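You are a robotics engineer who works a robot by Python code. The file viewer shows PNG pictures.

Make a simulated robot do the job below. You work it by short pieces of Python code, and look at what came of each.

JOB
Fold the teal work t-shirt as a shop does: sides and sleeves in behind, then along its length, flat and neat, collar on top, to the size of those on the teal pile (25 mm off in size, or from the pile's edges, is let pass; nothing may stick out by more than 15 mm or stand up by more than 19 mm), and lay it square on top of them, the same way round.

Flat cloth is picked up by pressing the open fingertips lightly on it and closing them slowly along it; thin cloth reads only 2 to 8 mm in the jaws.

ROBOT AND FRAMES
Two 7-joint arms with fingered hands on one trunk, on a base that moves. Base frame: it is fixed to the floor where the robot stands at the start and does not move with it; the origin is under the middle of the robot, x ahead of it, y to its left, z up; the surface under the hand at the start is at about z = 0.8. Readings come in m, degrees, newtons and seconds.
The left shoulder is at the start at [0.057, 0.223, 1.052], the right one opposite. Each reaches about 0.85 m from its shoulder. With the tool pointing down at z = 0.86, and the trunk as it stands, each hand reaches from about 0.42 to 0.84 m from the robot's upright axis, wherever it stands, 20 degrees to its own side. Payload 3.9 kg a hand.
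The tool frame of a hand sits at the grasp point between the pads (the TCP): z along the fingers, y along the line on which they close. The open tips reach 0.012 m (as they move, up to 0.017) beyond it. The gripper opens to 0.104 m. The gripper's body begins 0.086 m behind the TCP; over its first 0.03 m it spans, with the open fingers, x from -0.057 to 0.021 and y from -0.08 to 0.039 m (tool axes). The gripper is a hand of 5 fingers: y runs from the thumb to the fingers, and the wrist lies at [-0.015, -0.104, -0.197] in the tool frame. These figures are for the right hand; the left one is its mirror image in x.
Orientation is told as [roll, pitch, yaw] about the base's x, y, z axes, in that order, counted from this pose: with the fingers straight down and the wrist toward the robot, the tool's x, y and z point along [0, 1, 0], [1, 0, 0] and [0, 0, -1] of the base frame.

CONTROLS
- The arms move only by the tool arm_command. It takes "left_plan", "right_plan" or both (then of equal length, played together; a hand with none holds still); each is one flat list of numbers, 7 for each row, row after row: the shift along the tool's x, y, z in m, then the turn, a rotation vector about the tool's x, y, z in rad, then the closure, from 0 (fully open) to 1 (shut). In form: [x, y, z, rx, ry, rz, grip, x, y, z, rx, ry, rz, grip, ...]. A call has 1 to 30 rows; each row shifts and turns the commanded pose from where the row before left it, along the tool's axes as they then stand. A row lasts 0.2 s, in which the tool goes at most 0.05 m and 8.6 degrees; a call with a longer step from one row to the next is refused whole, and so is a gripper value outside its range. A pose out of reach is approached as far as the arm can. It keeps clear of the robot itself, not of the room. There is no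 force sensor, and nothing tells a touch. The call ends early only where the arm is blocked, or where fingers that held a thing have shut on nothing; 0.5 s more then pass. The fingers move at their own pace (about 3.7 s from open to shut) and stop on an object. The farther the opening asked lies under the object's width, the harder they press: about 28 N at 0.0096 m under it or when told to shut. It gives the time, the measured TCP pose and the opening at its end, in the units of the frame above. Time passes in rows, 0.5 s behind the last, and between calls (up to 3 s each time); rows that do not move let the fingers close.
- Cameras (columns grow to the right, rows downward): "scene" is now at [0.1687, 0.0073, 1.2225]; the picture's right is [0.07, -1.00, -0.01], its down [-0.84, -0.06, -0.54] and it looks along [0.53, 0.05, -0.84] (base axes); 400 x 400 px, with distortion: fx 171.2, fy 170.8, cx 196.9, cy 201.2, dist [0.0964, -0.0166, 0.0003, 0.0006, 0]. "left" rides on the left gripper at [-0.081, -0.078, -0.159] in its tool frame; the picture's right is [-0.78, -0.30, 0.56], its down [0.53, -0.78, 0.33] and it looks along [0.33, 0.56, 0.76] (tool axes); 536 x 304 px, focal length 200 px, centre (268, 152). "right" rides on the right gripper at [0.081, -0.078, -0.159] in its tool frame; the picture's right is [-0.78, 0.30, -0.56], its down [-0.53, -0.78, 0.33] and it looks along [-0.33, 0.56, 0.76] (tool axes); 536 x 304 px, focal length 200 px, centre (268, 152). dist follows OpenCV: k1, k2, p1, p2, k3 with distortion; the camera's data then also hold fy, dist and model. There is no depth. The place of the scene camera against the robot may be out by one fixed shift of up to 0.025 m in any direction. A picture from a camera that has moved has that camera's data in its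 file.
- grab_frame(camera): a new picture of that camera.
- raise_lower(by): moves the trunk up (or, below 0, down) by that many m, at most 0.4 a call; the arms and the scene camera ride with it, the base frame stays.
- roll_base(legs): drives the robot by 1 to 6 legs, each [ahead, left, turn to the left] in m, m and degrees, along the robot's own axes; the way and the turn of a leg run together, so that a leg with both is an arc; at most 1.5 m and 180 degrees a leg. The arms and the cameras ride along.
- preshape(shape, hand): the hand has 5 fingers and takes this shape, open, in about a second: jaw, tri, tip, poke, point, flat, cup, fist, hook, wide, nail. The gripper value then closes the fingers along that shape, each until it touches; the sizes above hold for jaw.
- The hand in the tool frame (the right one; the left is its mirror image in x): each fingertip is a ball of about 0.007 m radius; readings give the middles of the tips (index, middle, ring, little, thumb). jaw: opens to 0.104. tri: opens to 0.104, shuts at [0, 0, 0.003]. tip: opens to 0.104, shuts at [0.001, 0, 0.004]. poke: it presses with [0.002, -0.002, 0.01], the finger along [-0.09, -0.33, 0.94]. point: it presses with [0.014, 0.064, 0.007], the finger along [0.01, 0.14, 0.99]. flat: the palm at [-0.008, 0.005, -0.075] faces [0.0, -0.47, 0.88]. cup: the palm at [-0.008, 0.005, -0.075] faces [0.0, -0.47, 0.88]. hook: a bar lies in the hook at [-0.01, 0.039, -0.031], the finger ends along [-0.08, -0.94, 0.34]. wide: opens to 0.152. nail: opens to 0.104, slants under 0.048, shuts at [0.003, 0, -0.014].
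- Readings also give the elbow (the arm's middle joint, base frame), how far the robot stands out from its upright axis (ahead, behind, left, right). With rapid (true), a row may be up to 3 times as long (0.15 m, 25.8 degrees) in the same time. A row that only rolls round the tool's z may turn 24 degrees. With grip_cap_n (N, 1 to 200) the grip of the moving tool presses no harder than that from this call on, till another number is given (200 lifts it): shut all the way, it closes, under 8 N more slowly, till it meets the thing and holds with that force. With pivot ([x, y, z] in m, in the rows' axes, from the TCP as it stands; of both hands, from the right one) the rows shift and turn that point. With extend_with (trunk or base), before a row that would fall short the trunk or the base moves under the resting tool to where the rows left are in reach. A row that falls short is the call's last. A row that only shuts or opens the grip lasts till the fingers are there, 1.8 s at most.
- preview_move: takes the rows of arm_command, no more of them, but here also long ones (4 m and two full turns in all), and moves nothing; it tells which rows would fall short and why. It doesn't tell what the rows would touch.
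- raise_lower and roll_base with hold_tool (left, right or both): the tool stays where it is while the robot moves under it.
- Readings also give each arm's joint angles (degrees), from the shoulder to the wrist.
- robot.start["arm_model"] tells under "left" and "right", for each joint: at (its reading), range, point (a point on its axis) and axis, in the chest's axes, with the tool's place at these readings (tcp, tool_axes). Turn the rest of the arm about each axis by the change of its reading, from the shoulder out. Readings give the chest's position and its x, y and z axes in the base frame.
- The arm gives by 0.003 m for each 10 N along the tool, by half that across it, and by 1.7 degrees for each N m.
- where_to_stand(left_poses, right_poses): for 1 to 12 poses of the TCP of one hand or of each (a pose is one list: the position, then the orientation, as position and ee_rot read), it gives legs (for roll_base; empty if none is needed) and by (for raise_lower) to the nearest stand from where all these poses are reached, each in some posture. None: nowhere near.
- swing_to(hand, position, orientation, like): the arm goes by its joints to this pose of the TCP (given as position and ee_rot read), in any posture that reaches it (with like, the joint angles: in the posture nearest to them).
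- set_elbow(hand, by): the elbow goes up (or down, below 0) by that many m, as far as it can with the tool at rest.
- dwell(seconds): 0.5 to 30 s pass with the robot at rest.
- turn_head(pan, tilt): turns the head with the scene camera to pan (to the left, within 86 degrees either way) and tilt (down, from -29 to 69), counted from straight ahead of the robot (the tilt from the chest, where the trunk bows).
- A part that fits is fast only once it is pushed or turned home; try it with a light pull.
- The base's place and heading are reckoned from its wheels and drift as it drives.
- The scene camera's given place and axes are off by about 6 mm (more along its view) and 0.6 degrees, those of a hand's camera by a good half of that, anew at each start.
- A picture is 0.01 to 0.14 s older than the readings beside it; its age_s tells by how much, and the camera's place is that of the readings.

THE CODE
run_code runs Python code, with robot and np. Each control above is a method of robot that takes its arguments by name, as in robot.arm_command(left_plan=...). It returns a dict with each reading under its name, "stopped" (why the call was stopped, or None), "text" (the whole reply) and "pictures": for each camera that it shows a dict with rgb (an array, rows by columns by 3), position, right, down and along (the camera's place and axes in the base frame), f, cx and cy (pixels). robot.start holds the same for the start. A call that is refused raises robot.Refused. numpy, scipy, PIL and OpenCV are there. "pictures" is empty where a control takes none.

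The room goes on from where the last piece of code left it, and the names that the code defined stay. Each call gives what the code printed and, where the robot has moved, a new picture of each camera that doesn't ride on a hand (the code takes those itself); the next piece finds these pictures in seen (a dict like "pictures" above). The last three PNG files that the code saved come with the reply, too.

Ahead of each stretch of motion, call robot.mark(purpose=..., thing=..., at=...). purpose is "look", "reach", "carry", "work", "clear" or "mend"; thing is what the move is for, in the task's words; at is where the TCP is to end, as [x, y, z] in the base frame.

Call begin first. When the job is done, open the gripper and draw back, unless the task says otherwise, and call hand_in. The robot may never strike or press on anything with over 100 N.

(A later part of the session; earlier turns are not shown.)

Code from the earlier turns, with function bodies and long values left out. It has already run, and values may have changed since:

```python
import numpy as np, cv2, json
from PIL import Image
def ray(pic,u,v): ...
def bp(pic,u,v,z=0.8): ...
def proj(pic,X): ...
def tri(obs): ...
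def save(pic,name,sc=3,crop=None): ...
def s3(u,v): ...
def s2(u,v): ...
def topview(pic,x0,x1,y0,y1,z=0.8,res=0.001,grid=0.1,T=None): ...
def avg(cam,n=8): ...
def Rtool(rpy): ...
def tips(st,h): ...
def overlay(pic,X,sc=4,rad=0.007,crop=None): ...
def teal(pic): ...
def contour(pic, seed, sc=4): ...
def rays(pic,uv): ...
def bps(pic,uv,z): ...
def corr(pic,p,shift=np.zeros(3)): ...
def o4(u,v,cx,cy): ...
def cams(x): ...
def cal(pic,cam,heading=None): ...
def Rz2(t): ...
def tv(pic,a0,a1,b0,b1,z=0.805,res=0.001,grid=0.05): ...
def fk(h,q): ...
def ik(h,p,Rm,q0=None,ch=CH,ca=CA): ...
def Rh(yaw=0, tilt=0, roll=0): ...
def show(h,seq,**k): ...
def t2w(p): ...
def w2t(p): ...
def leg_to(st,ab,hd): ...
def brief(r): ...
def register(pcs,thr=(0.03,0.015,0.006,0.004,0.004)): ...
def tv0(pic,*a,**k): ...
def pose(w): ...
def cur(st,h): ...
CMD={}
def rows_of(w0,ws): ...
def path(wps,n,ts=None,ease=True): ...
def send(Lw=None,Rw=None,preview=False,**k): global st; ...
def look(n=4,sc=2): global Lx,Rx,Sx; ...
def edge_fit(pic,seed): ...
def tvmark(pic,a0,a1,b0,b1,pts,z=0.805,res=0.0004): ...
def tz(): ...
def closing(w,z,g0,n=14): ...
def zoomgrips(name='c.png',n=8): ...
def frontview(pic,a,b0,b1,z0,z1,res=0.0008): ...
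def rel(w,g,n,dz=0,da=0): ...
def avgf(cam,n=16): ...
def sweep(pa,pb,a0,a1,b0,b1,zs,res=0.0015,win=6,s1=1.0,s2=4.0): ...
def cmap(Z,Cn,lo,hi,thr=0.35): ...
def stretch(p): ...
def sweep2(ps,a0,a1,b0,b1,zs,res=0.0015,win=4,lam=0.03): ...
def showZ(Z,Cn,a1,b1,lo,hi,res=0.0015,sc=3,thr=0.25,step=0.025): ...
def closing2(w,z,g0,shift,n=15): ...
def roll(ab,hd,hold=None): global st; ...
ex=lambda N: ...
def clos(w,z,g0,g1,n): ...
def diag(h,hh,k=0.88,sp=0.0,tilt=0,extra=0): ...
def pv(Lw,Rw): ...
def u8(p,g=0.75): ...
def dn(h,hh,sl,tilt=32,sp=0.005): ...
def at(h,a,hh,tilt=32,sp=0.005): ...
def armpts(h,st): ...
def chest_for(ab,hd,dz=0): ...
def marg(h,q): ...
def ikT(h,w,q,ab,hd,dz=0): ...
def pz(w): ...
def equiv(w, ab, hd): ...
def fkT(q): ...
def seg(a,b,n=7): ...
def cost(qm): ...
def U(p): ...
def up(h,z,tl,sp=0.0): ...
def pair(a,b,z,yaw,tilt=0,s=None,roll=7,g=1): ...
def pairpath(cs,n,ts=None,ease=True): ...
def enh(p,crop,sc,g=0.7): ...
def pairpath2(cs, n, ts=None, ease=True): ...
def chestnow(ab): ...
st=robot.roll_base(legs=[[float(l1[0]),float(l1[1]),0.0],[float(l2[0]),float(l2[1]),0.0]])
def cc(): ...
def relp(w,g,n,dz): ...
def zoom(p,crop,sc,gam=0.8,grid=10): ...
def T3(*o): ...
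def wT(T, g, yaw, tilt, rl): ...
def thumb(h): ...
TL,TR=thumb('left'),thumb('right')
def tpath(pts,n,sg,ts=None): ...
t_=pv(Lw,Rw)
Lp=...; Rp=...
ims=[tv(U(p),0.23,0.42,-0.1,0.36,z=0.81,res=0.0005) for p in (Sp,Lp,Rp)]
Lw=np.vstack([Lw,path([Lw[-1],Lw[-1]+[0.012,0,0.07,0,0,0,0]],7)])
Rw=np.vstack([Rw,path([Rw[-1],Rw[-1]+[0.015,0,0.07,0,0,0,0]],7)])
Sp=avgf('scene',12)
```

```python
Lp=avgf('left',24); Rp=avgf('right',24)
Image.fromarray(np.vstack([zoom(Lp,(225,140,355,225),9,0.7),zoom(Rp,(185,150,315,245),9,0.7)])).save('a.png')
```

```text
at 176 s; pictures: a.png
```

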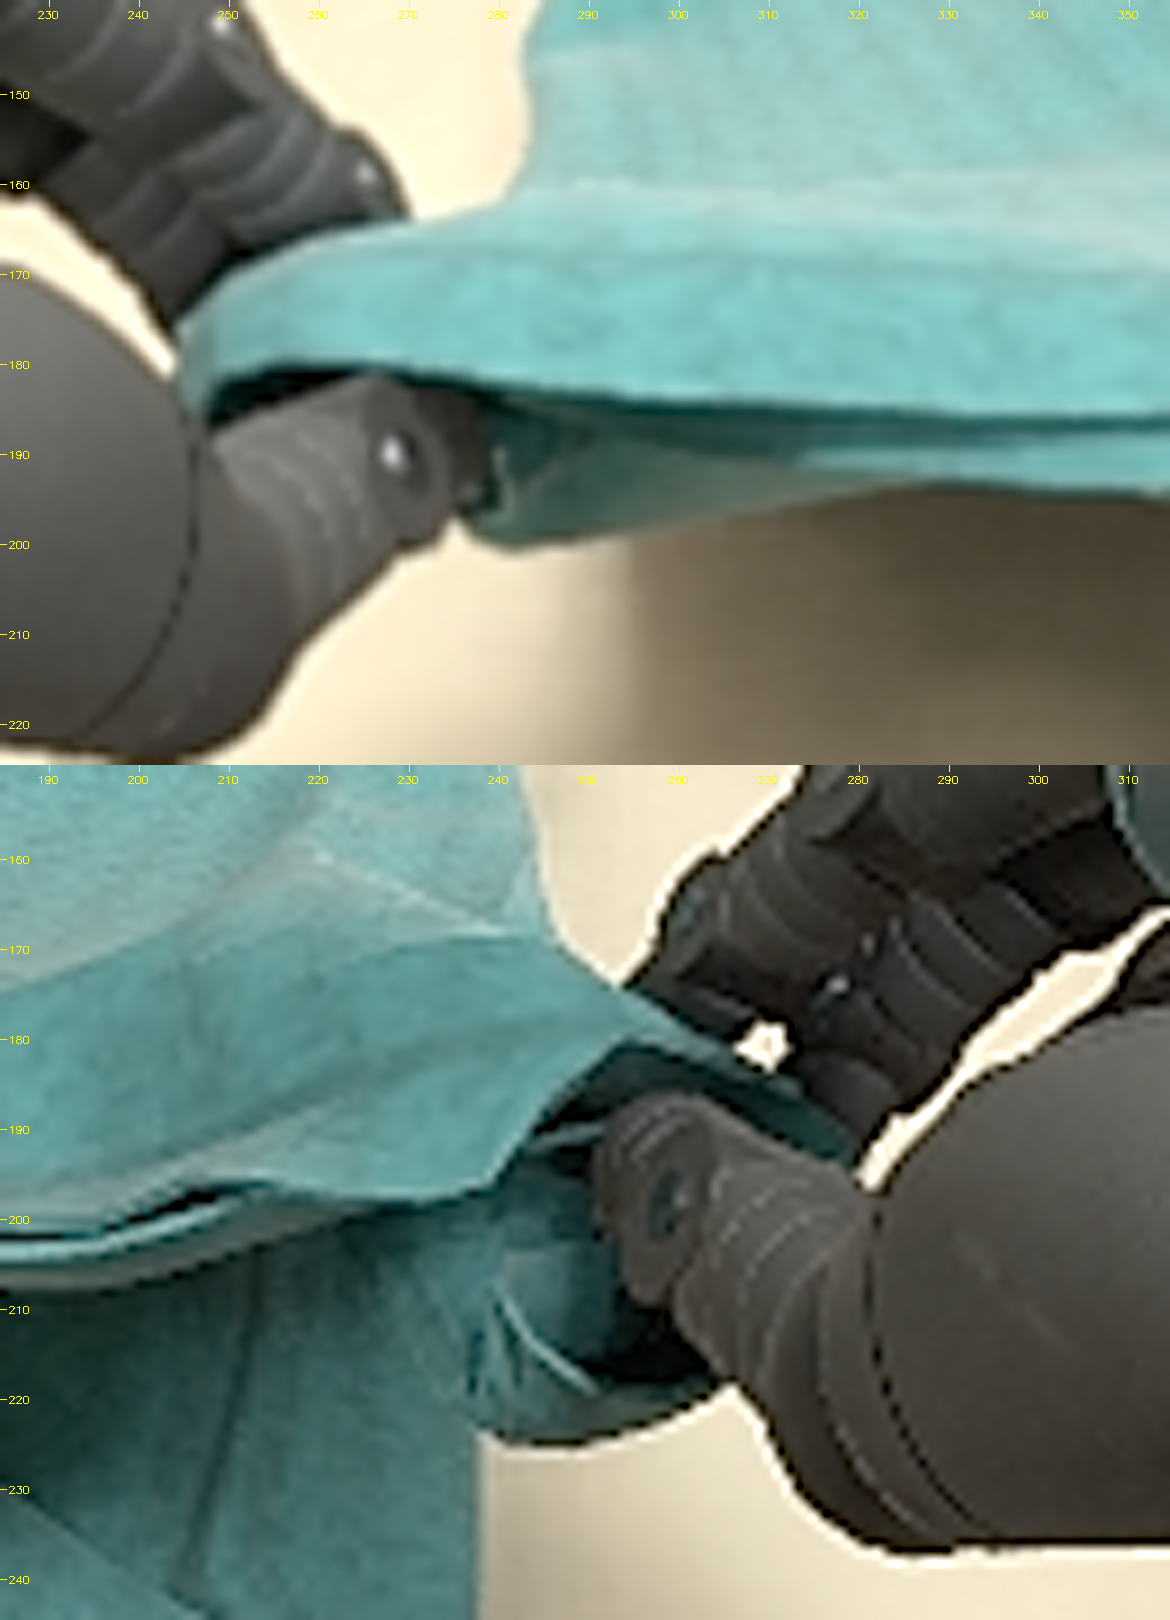

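```python
w0=CMD['left'].copy()
w1=wT([0.302,0.281,0.827],1,0,42,-10)
Lw=np.vstack([path([w0,w1],7),[wT([0.302,0.281,0.827],g,0,42,-10) for g in(0.92,0.85,0.78,0.72,0.72)],[wT([0.302-0.003*i,0.281,0.827],0.72,0,42,-10) for i in(1,2,3,4)]])
t_=pv(Lw,None); print(t_)
if t_.startswith('every'):
    robot.mark(purpose='mend',thing='left hem corner: let the caught shoulder drop',at=t2w(Lw[-1,:3]).tolist())
    send(Lw,None); tz(); look()
    Lp=avgf('left',16); Sp=avgf('scene',12)
    Image.fromarray(np.vstack([zoom(Lp,(230,140,380,240),7,0.7),zoom(Sp,(140,150,245,215),10)])).save('a.png')
```

```text
every row is in reach
t 179.9 stopped None base [-0.2149, 0.2005, -15.8] chest [-0.225, 0.2061, 1.1525]
  left [0.3051 0.2815 0.8446] [-9.9, -41.9, np.float64(-0.0)] gap 0.0275 q [65.8, 45.6, -99.1, 106.0, -29.0, -57.3, 115.9]
  right [ 0.3147 -0.0247  0.8936] [10.0, -29.9, np.float64(0.2)] gap 0.0021 q [65.0, 50.3, -81.1, 110.7, 2.5, -52.5, 89.2]
left [[0.3236, 0.2751, 0.8571], [0.3245, 0.291, 0.8542], [0.3242, 0.3082, 0.8564], [0.3196, 0.3257, 0.8626], [0.2896, 0.2808, 0.8276]]
right [[0.326, -0.0164, 0.8962], [0.3233, -0.0355, 0.8926], [0.3205, -0.0509, 0.8898], [0.317, -0.0688, 0.8995], [0.3128, -0.0216, 0.8932]]
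at 180 s; pictures: scene, b.png, a.png
```

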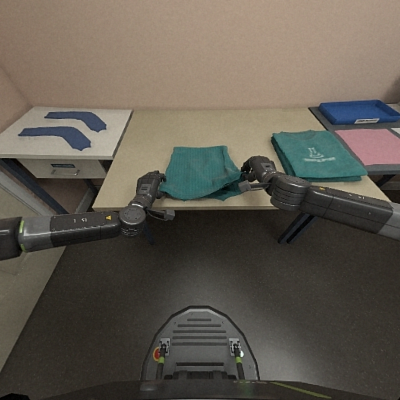

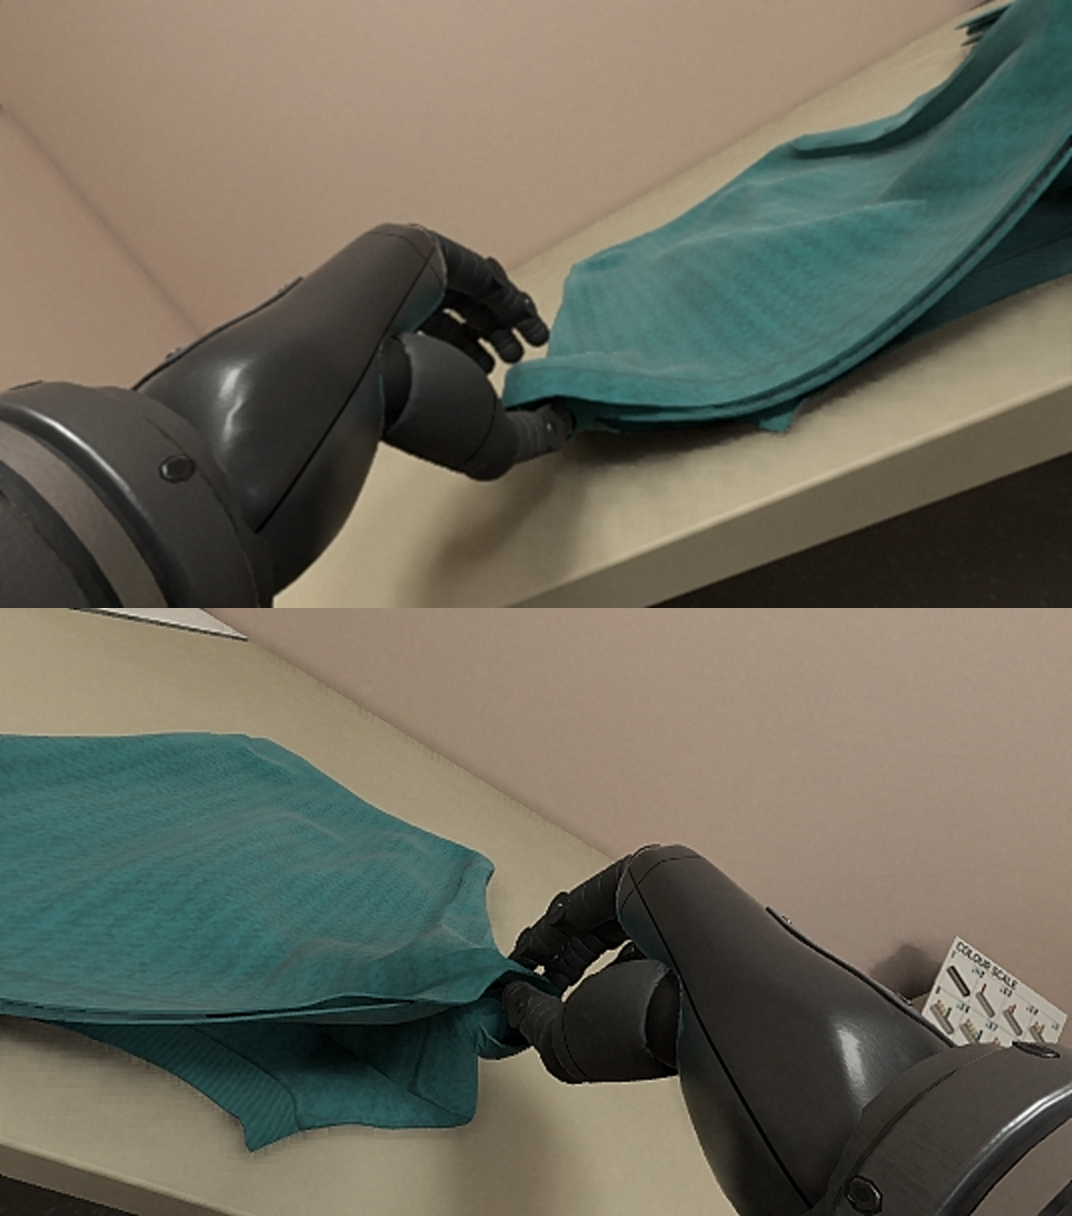

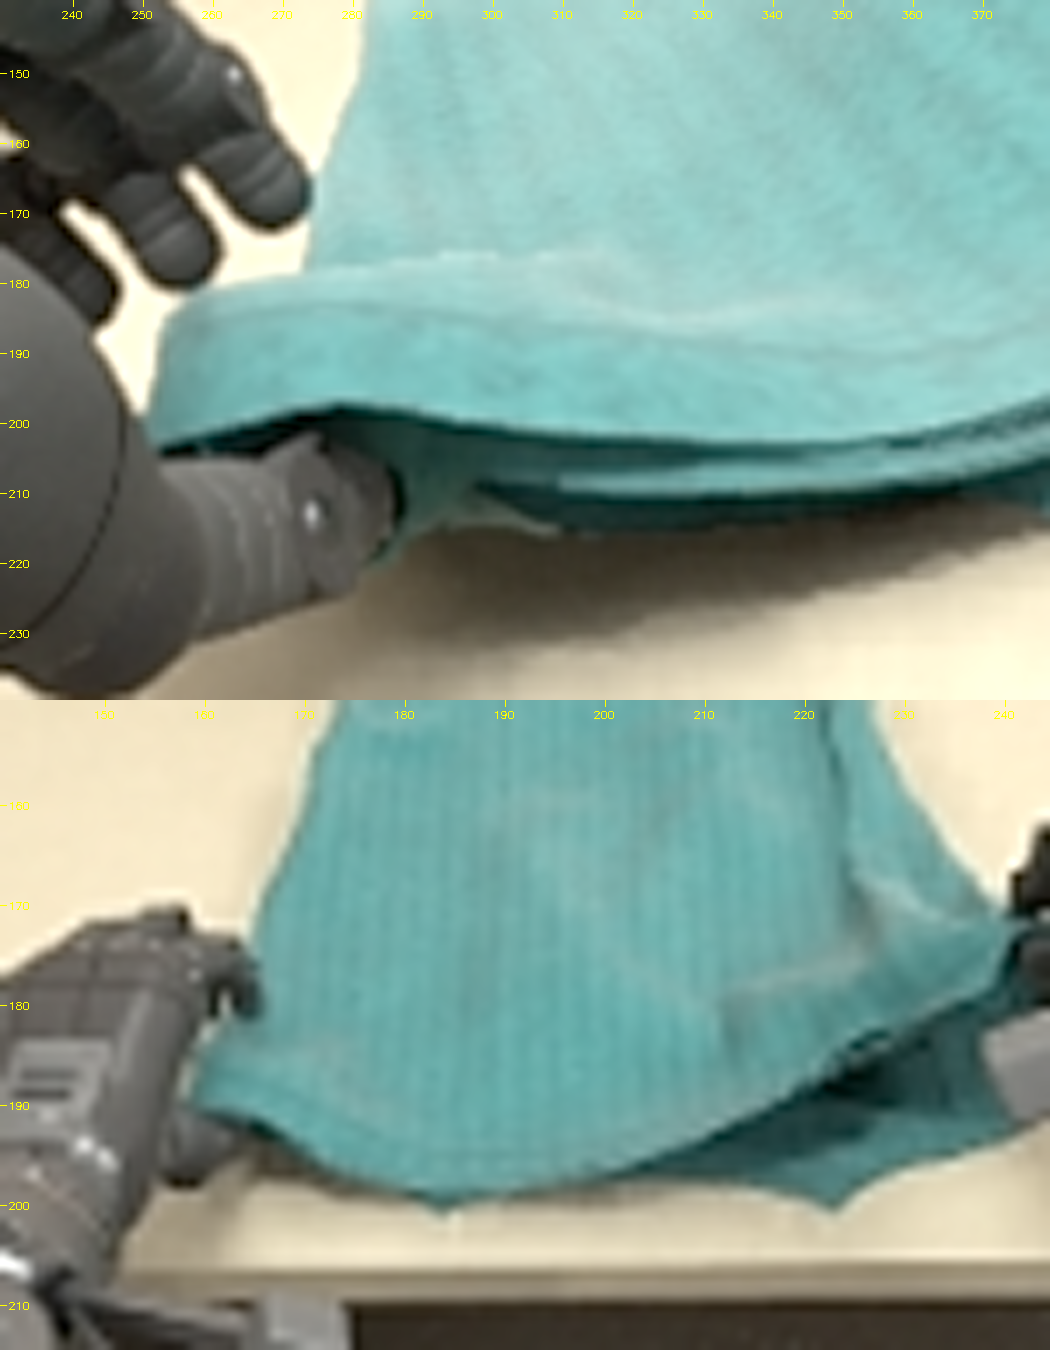

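```python
Lw=[wT([0.290+0.008*u,0.281,0.827+0.007*u],0.72+0.28*u,0,42,-10) for u in np.arange(1,8)/7]
Lw=np.vstack([Lw,[Lw[-1]]*3])
Lw=np.vstack([Lw,path([Lw[-1],[0.317,0.292,0.895,0,30,-10,1]],6)])
robot.mark(purpose='mend',thing='left hem corner: pinch it alone and lift',at=t2w(Lw[-1,:3]).tolist())
send(Lw,None); tz(); look()
Lp=avgf('left',16); Sp=avgf('scene',12)
Image.fromarray(np.vstack([zoom(Lp,(230,140,380,240),7,0.7),zoom(Sp,(150,150,255,215),10)])).save('a.png')
```

```text
t 183.9 stopped None base [-0.2149, 0.2005, -15.8] chest [-0.2251, 0.2062, 1.1533]
  left [0.316  0.2923 0.8954] [-10.1, -30.1, np.float64(-0.0)] gap 0.0069 q [79.1, 48.8, -98.9, 109.8, 0.9, -52.1, 101.3]
  right [ 0.3147 -0.0247  0.8936] [10.0, -29.9, np.float64(0.2)] gap 0.0021 q [64.8, 50.3, -81.1, 110.6, 2.3, -52.4, 89.3]
left [[0.3292, 0.2901, 0.8992], [0.3287, 0.303, 0.8961], [0.3231, 0.3183, 0.895], [0.321, 0.3364, 0.9037], [0.3128, 0.2921, 0.8941]]
right [[0.326, -0.0164, 0.8962], [0.3233, -0.0355, 0.8926], [0.3205, -0.0509, 0.8898], [0.317, -0.0688, 0.8995], [0.3128, -0.0216, 0.8932]]
at 184 s; pictures: scene, b.png, a.png
```

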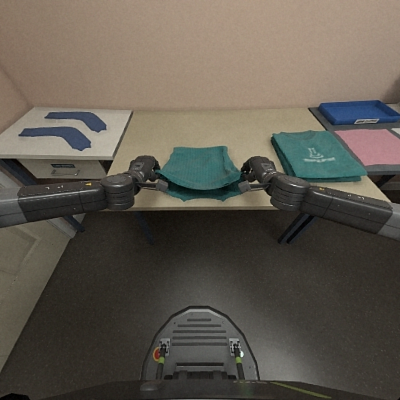

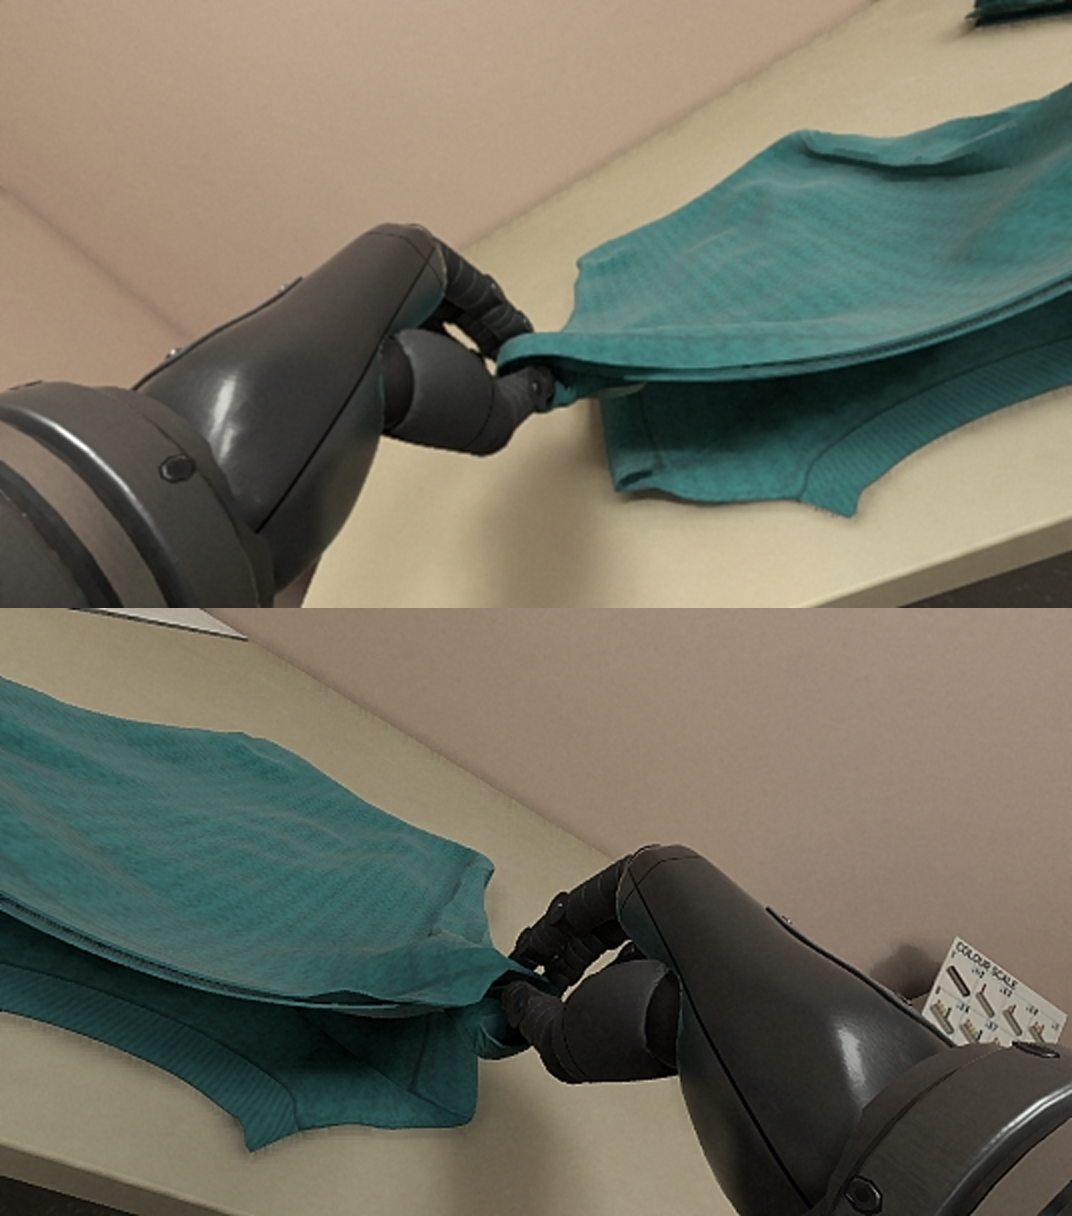

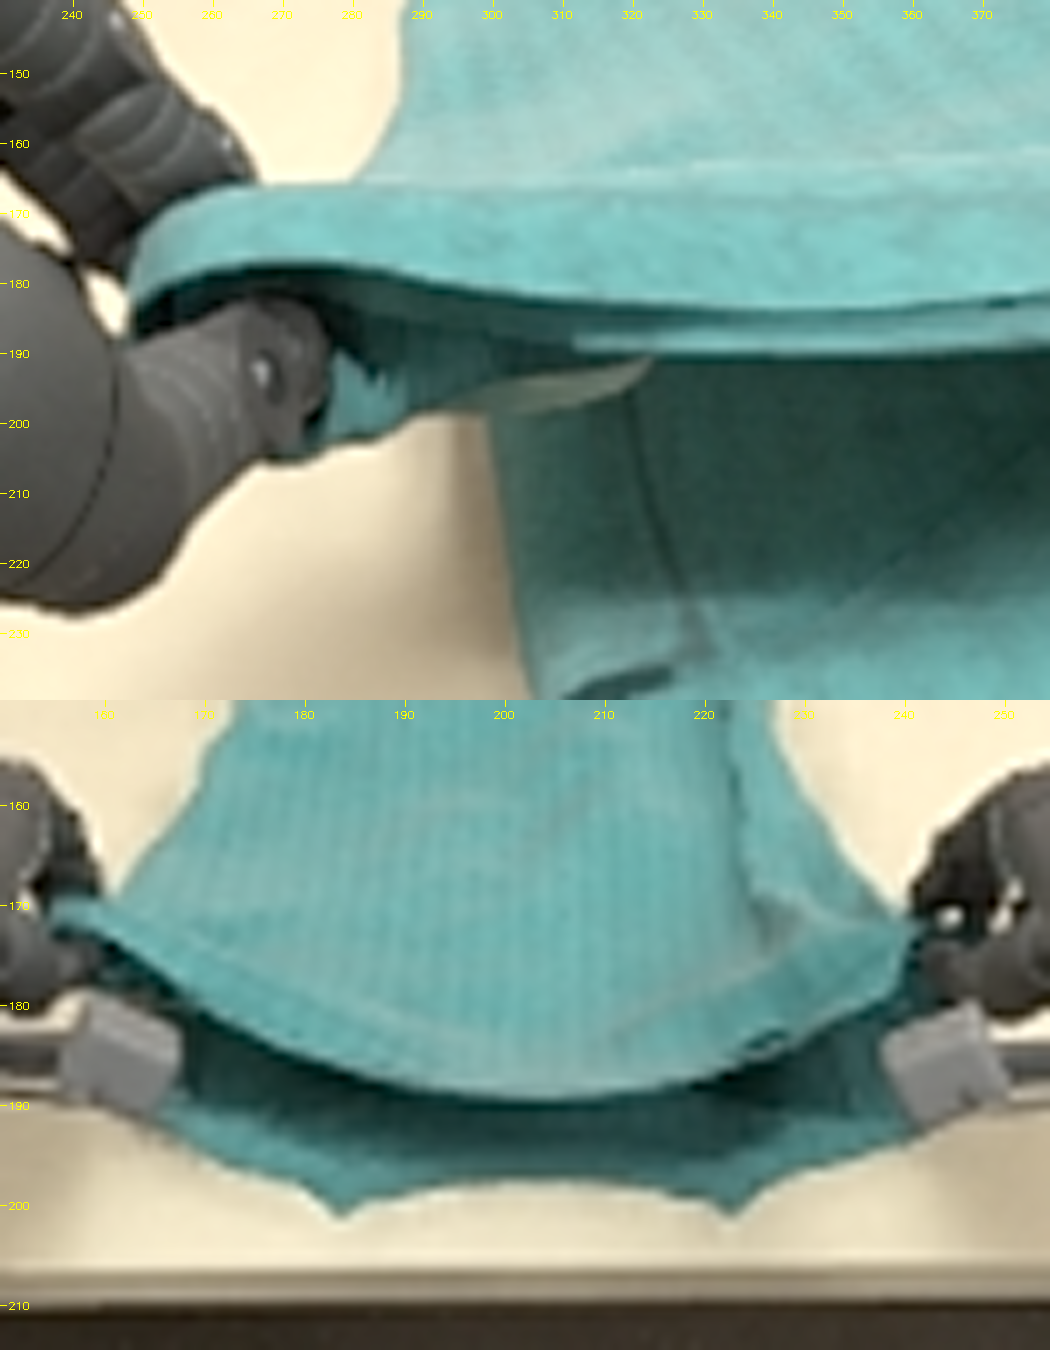

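```python
Lw=path([CMD['left'],[0.345,0.297,0.96,0,20,-10,1],[0.44,0.299,1.045,0,5,-10,1]],12)
Rw=path([CMD['right'],[0.343,-0.031,0.96,0,20,10,1],[0.44,-0.033,1.045,0,5,10,1]],12)
t_=pv(Lw,Rw); print(t_)
if t_.startswith('every'):
    robot.mark(purpose='mend',thing='hem of the teal t-shirt: open the packet',at=t2w([0.44,0.133,1.045]).tolist())
    send(Lw,Rw); look()
    Sp=avgf('scene',16); Image.fromarray(zoom(Sp,(135,90,270,215),9)).save('a.png')
```

```text
every row is in reach
t 187.1 stopped None base [-0.2149, 0.2005, -15.8] chest [-0.2233, 0.2058, 1.1528]
  left [0.4393 0.2993 1.0461] [-10.2, -5.3, np.float64(-0.2)] gap 0.0065 q [104.9, 28.2, -97.3, 62.2, 81.8, -53.2, 41.5]
  right [ 0.4393 -0.0326  1.0463] [10.2, -5.3, np.float64(-0.1)] gap 0.0021 q [95.8, 29.7, -79.1, 63.5, 69.3, -61.8, 39.7]
at 188 s; pictures: scene, b.png, a.png
```

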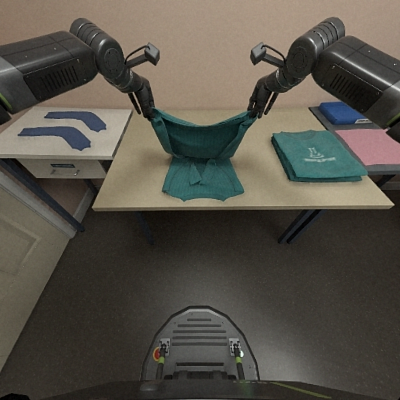

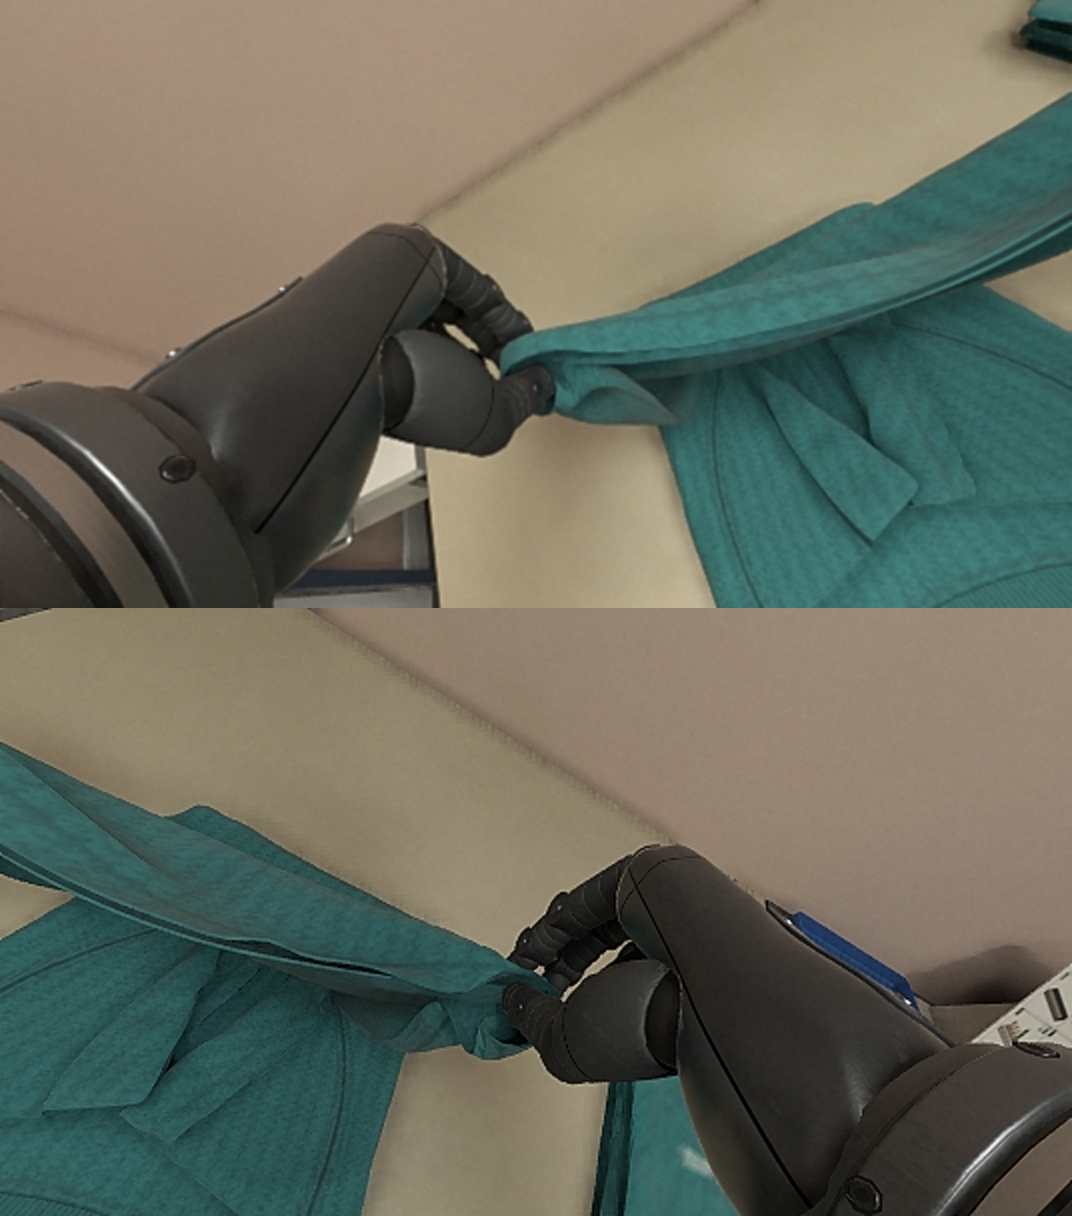

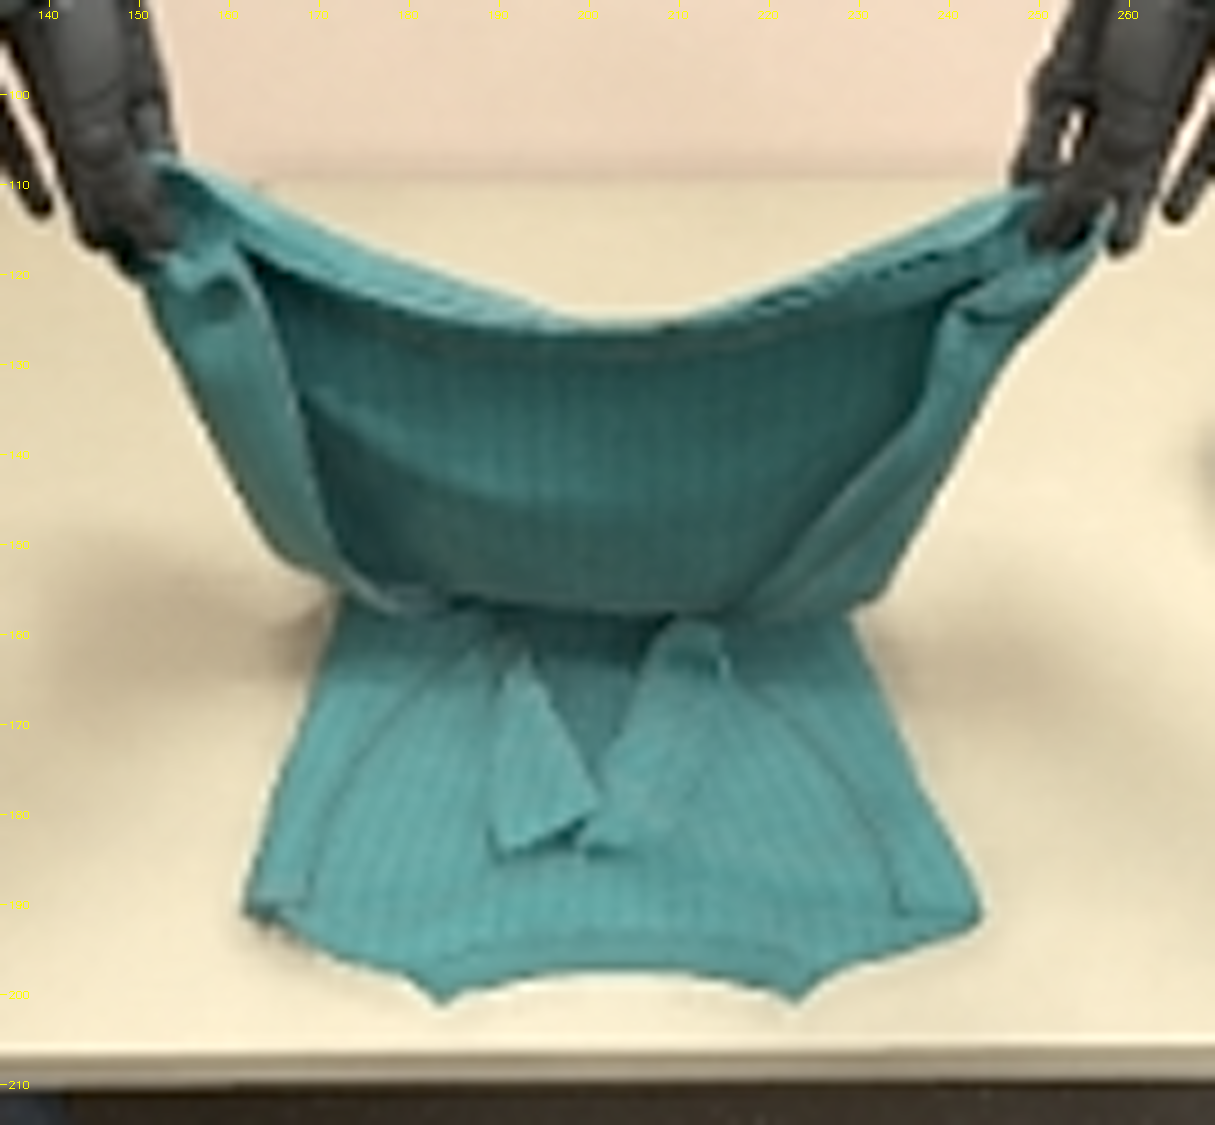

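```python
Lp=avgf('left',16); Rp=avgf('right',16)
ims=[tv(U(p),0.24,0.62,-0.08,0.34,z=0.812,res=0.0007) for p in (Sp,Lp,Rp)]
Image.fromarray(np.vstack([np.hstack(ims[1:]),np.hstack([ims[0],ims[0]*0])])).save('a.png')
```

```text
at 188 s; pictures: a.png
```

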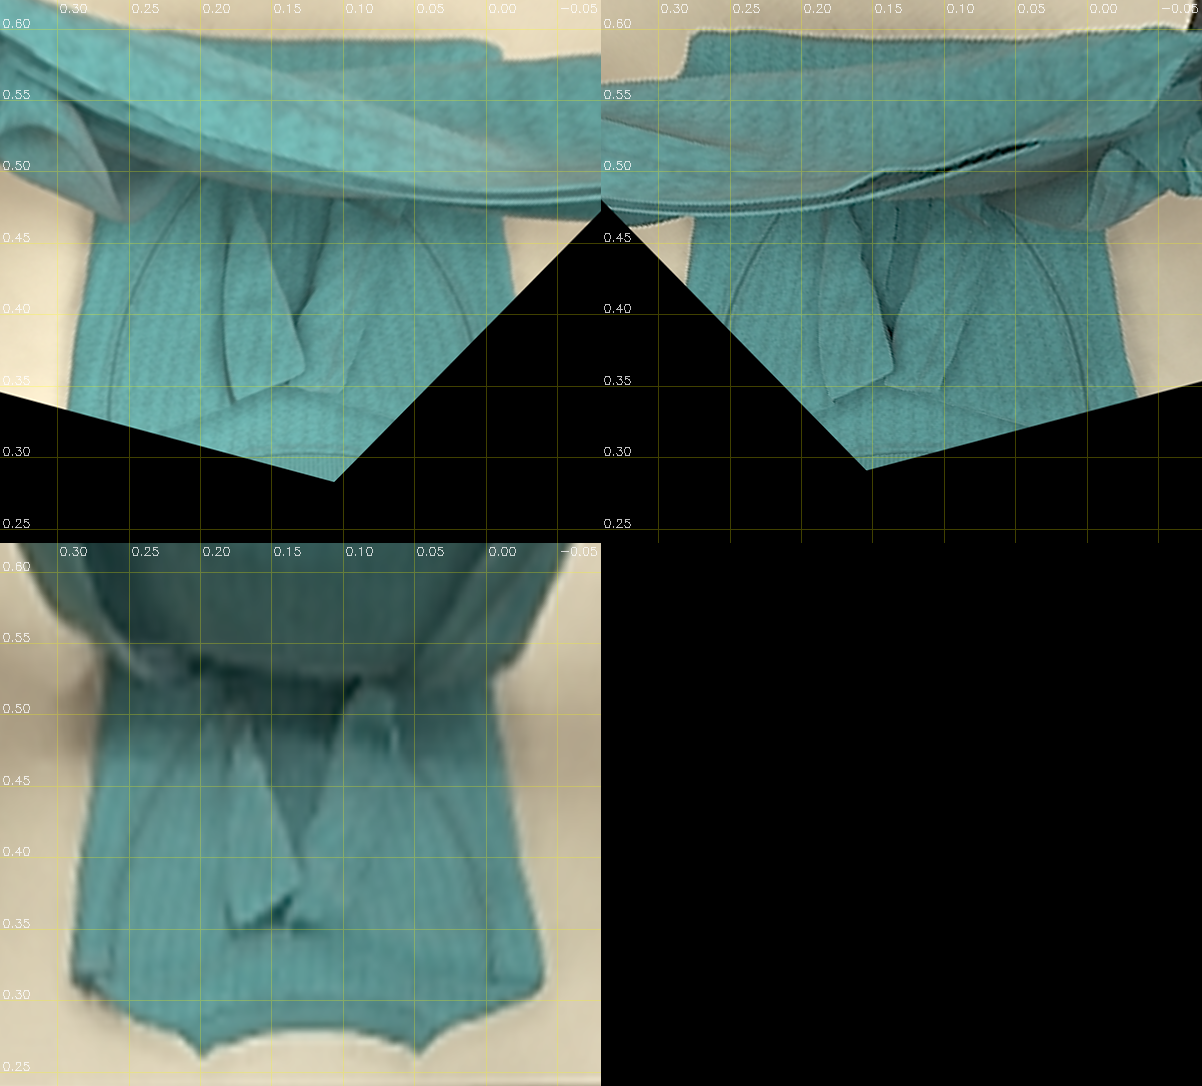

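```python
robot.mark(purpose='mend',thing='hem of the teal t-shirt: lay it out toward the wall',at=t2w([0.93,0.13,0.835]).tolist())
roll([0.085,0.135],0.3)
st=robot.raise_lower(by=-0.09); CMD.clear(); brief(st)
for h in('left','right'): CMD[h]=cur(st,h)
look()
Sp=avgf('scene',12); Image.fromarray(tv(U(Sp),0.2,1.05,-0.2,0.45,z=0.81,res=0.0008)).save('c.png')
```

```text
t 190.8 stopped None base [0.122, 0.106, -16.3] chest [0.113, 0.1084, 1.1528]
  left [0.7899 0.2983 1.0458] [-10.1, -4.9, np.float64(-0.4)] gap 0.0065 q [104.8, 28.0, -97.2, 61.8, 82.1, -53.5, 41.2]
  right [ 0.789  -0.0336  1.0463] [10.1, -5.0, np.float64(-0.3)] gap 0.0021 q [95.9, 29.5, -79.0, 63.1, 69.5, -62.0, 39.5]
t 192.5 stopped None base [0.1221, 0.106, -16.3] chest [0.1427, 0.0999, 1.0589]
  left [0.7888 0.2986 0.9574] [-10.2, -5.2, np.float64(-0.3)] gap 0.0065 q [88.3, 27.2, -51.9, 72.9, 51.7, -77.4, 37.1]
  right [ 0.7875 -0.0334  0.9585] [10.2, -5.2, np.float64(-0.3)] gap 0.0021 q [84.1, 25.6, -43.0, 74.0, 45.9, -81.8, 34.1]
at 194 s; pictures: scene, a.png, b.png, c.png
```

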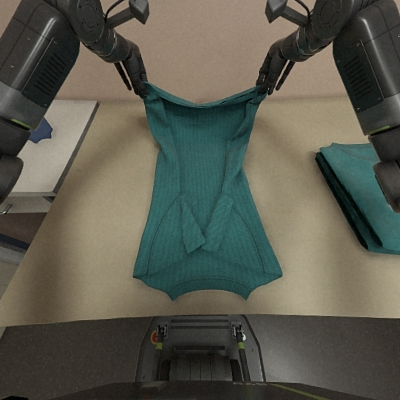

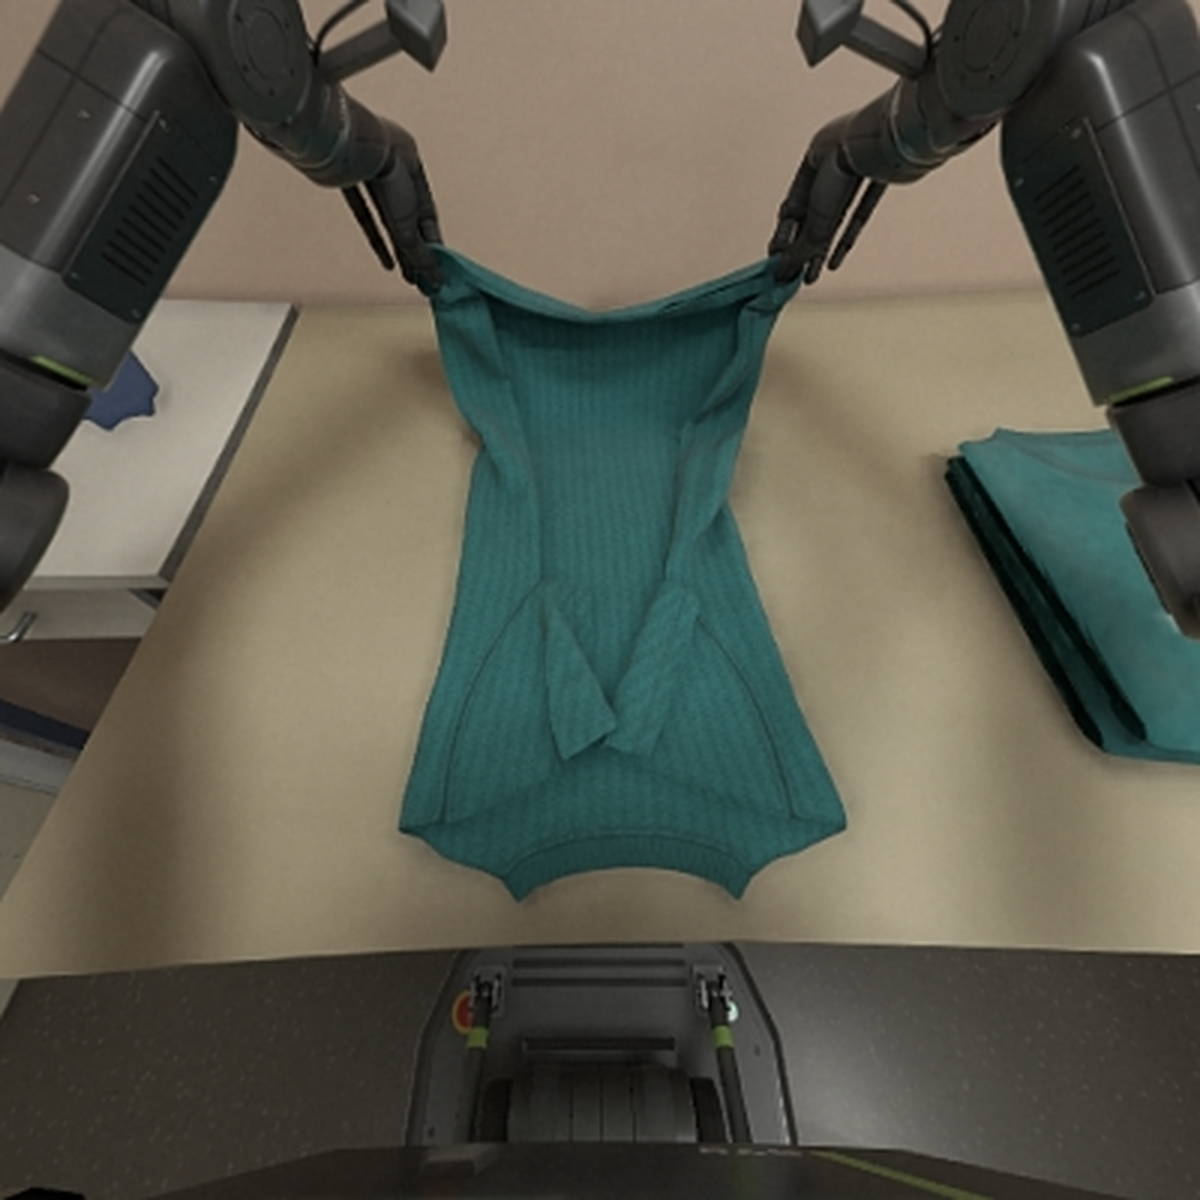

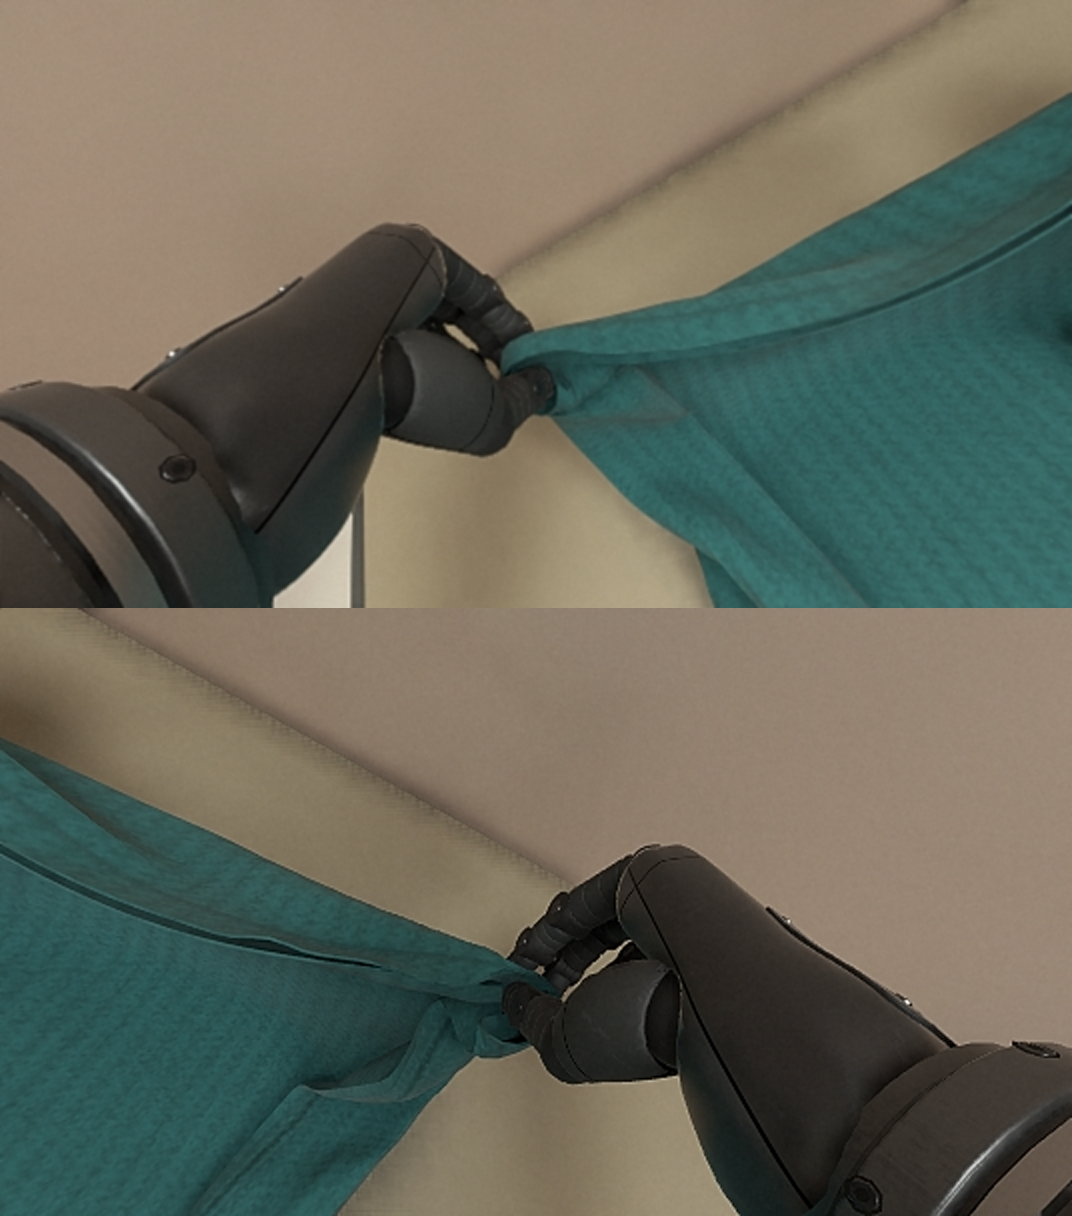

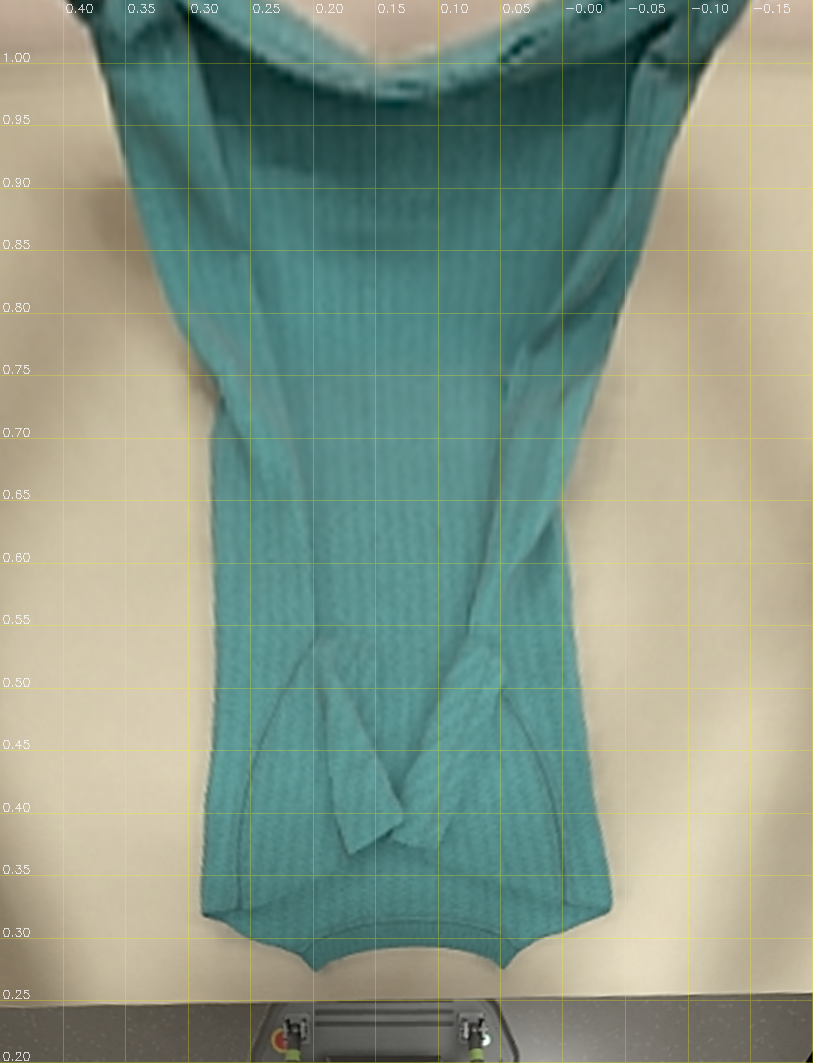

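```python
Lw=path([CMD['left'],[0.875,0.305,0.905,0,5,-10,1],[0.935,0.308,0.835,0,8,-10,1]],13)
Rw=path([CMD['right'],[0.875,-0.040,0.905,0,5,10,1],[0.935,-0.043,0.835,0,8,10,1]],13)
t_=pv(Lw,Rw); print(t_)
if t_.startswith('every'):
    robot.mark(purpose='mend',thing='hem of the teal t-shirt: lay it out flat',at=t2w([0.935,0.133,0.835]).tolist())
    send(Lw,Rw); look()
    Sp=avgf('scene',12); Image.fromarray(tv(U(Sp),0.2,1.05,-0.2,0.45,z=0.81,res=0.0008)).save('c.png')
```

```text
left hand would fall short: row 9, 10, 11, 12, 13 (row 9: joint 4 at its end (1 is at the shoulder); short by 0.016 m and 0.0 degrees; the last pose is in reach with the trunk moved by -0.1 m; with extend_with the robot looks for a place from which the rows are in reach)
right hand would fall short: row 9, 10, 11, 12, 13 (row 9: the arm is stretched; short by 0.013 m and 0.0 degrees; the last pose is in reach with the trunk moved by -0.1 m; with extend_with the robot looks for a place from which the rows are in reach)
at 194 s; pictures: scene
```

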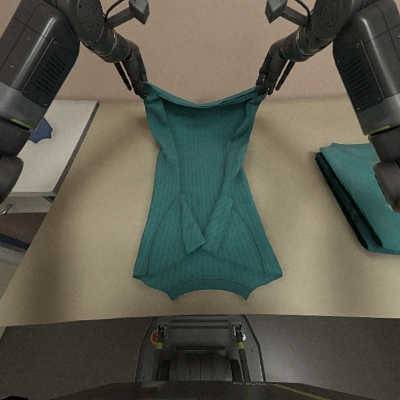

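```python
for a_,t_ in((0.935,20),(0.935,28),(0.92,15),(0.92,20),(0.90,8)):
    Lw=path([CMD['left'],[0.865,0.305,0.905,0,(5+t_)/2,-10,1],[a_,0.308,0.83,0,t_,-10,1]],13)
    Rw=path([CMD['right'],[0.865,-0.040,0.905,0,(5+t_)/2,10,1],[a_,-0.043,0.83,0,t_,10,1]],13)
    print(a_,t_,pv(Lw,Rw)[:200])
print(st['text'][-420:])
```

```text
0.935 20 left hand would fall short: row 13 (row 13: the arm is stretched; short by 0.007 m and 0.0 degrees; the last pose is in reach with the trunk moved by -0.1 m; with extend_with the robot looks for a pla
0.935 28 every row is in reach
0.92 15 every row is in reach
0.92 20 every row is in reach
0.9 8 every row is in reach
16], [0.0031, -0.0019, -0.0001]]
right_joint angles: [84.1, 25.6, -43.0, 74.0, 45.9, -81.8, 34.1]
right_elbow: [0.362, -0.331, 0.987]
trunk travel left (down, up): [-0.178, 0.214]
robot x, y, heading: [0.1221, 0.106, -16.3]
stands out: [0.75, 0.42, 0.44, 0.43]
chest position: [0.1427, 0.0999, 1.0589]
chest axes: [[0.9466, -0.2763, -0.1662], [0.2802, 0.9599, 0.0], [0.1595, -0.0466, 0.9861]]
head pan, tilt: [0.1, 48.0]
at 194 s; pictures: scene
```

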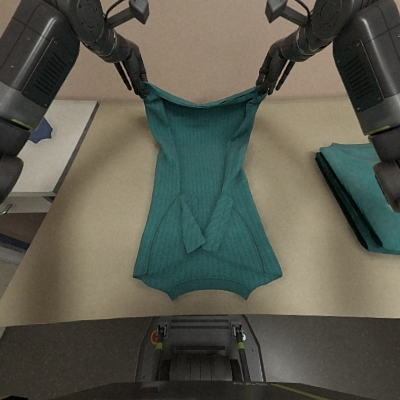

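```python
Lw=path([CMD['left'],[0.865,0.305,0.905,0,12,-10,1],[0.912,0.307,0.85,0,19,-10,1],[0.922,0.308,0.822,0,21,-10,1]],14)
Rw=path([CMD['right'],[0.865,-0.040,0.905,0,12,10,1],[0.912,-0.042,0.85,0,19,10,1],[0.922,-0.043,0.822,0,21,10,1]],14)
t_=pv(Lw,Rw); print(t_)
if t_.startswith('every'):
    robot.mark(purpose='mend',thing='hem of the teal t-shirt: lay it out flat',at=t2w([0.922,0.133,0.822]).tolist())
    send(Lw,Rw); look()
    Sp=avgf('scene',12); Image.fromarray(tv(U(Sp),0.2,1.05,-0.2,0.45,z=0.81,res=0.0008)).save('c.png')
```

```text
every row is in reach
t 197.3 stopped None base [0.122, 0.106, -16.3] chest [0.1435, 0.0997, 1.0588]
  left [0.923  0.3079 0.82  ] [-9.8, -20.6, np.float64(0.2)] gap 0.0053 q [82.4, 10.7, -51.4, 30.0, 45.7, -33.2, 17.4]
  right [ 0.9244 -0.0436  0.8194] [9.9, -20.7, np.float64(0.2)] gap 0.0017 q [80.7, 10.6, -42.5, 29.9, 42.2, -34.4, 12.0]
at 197 s; pictures: scene, a.png, b.png, c.png
```

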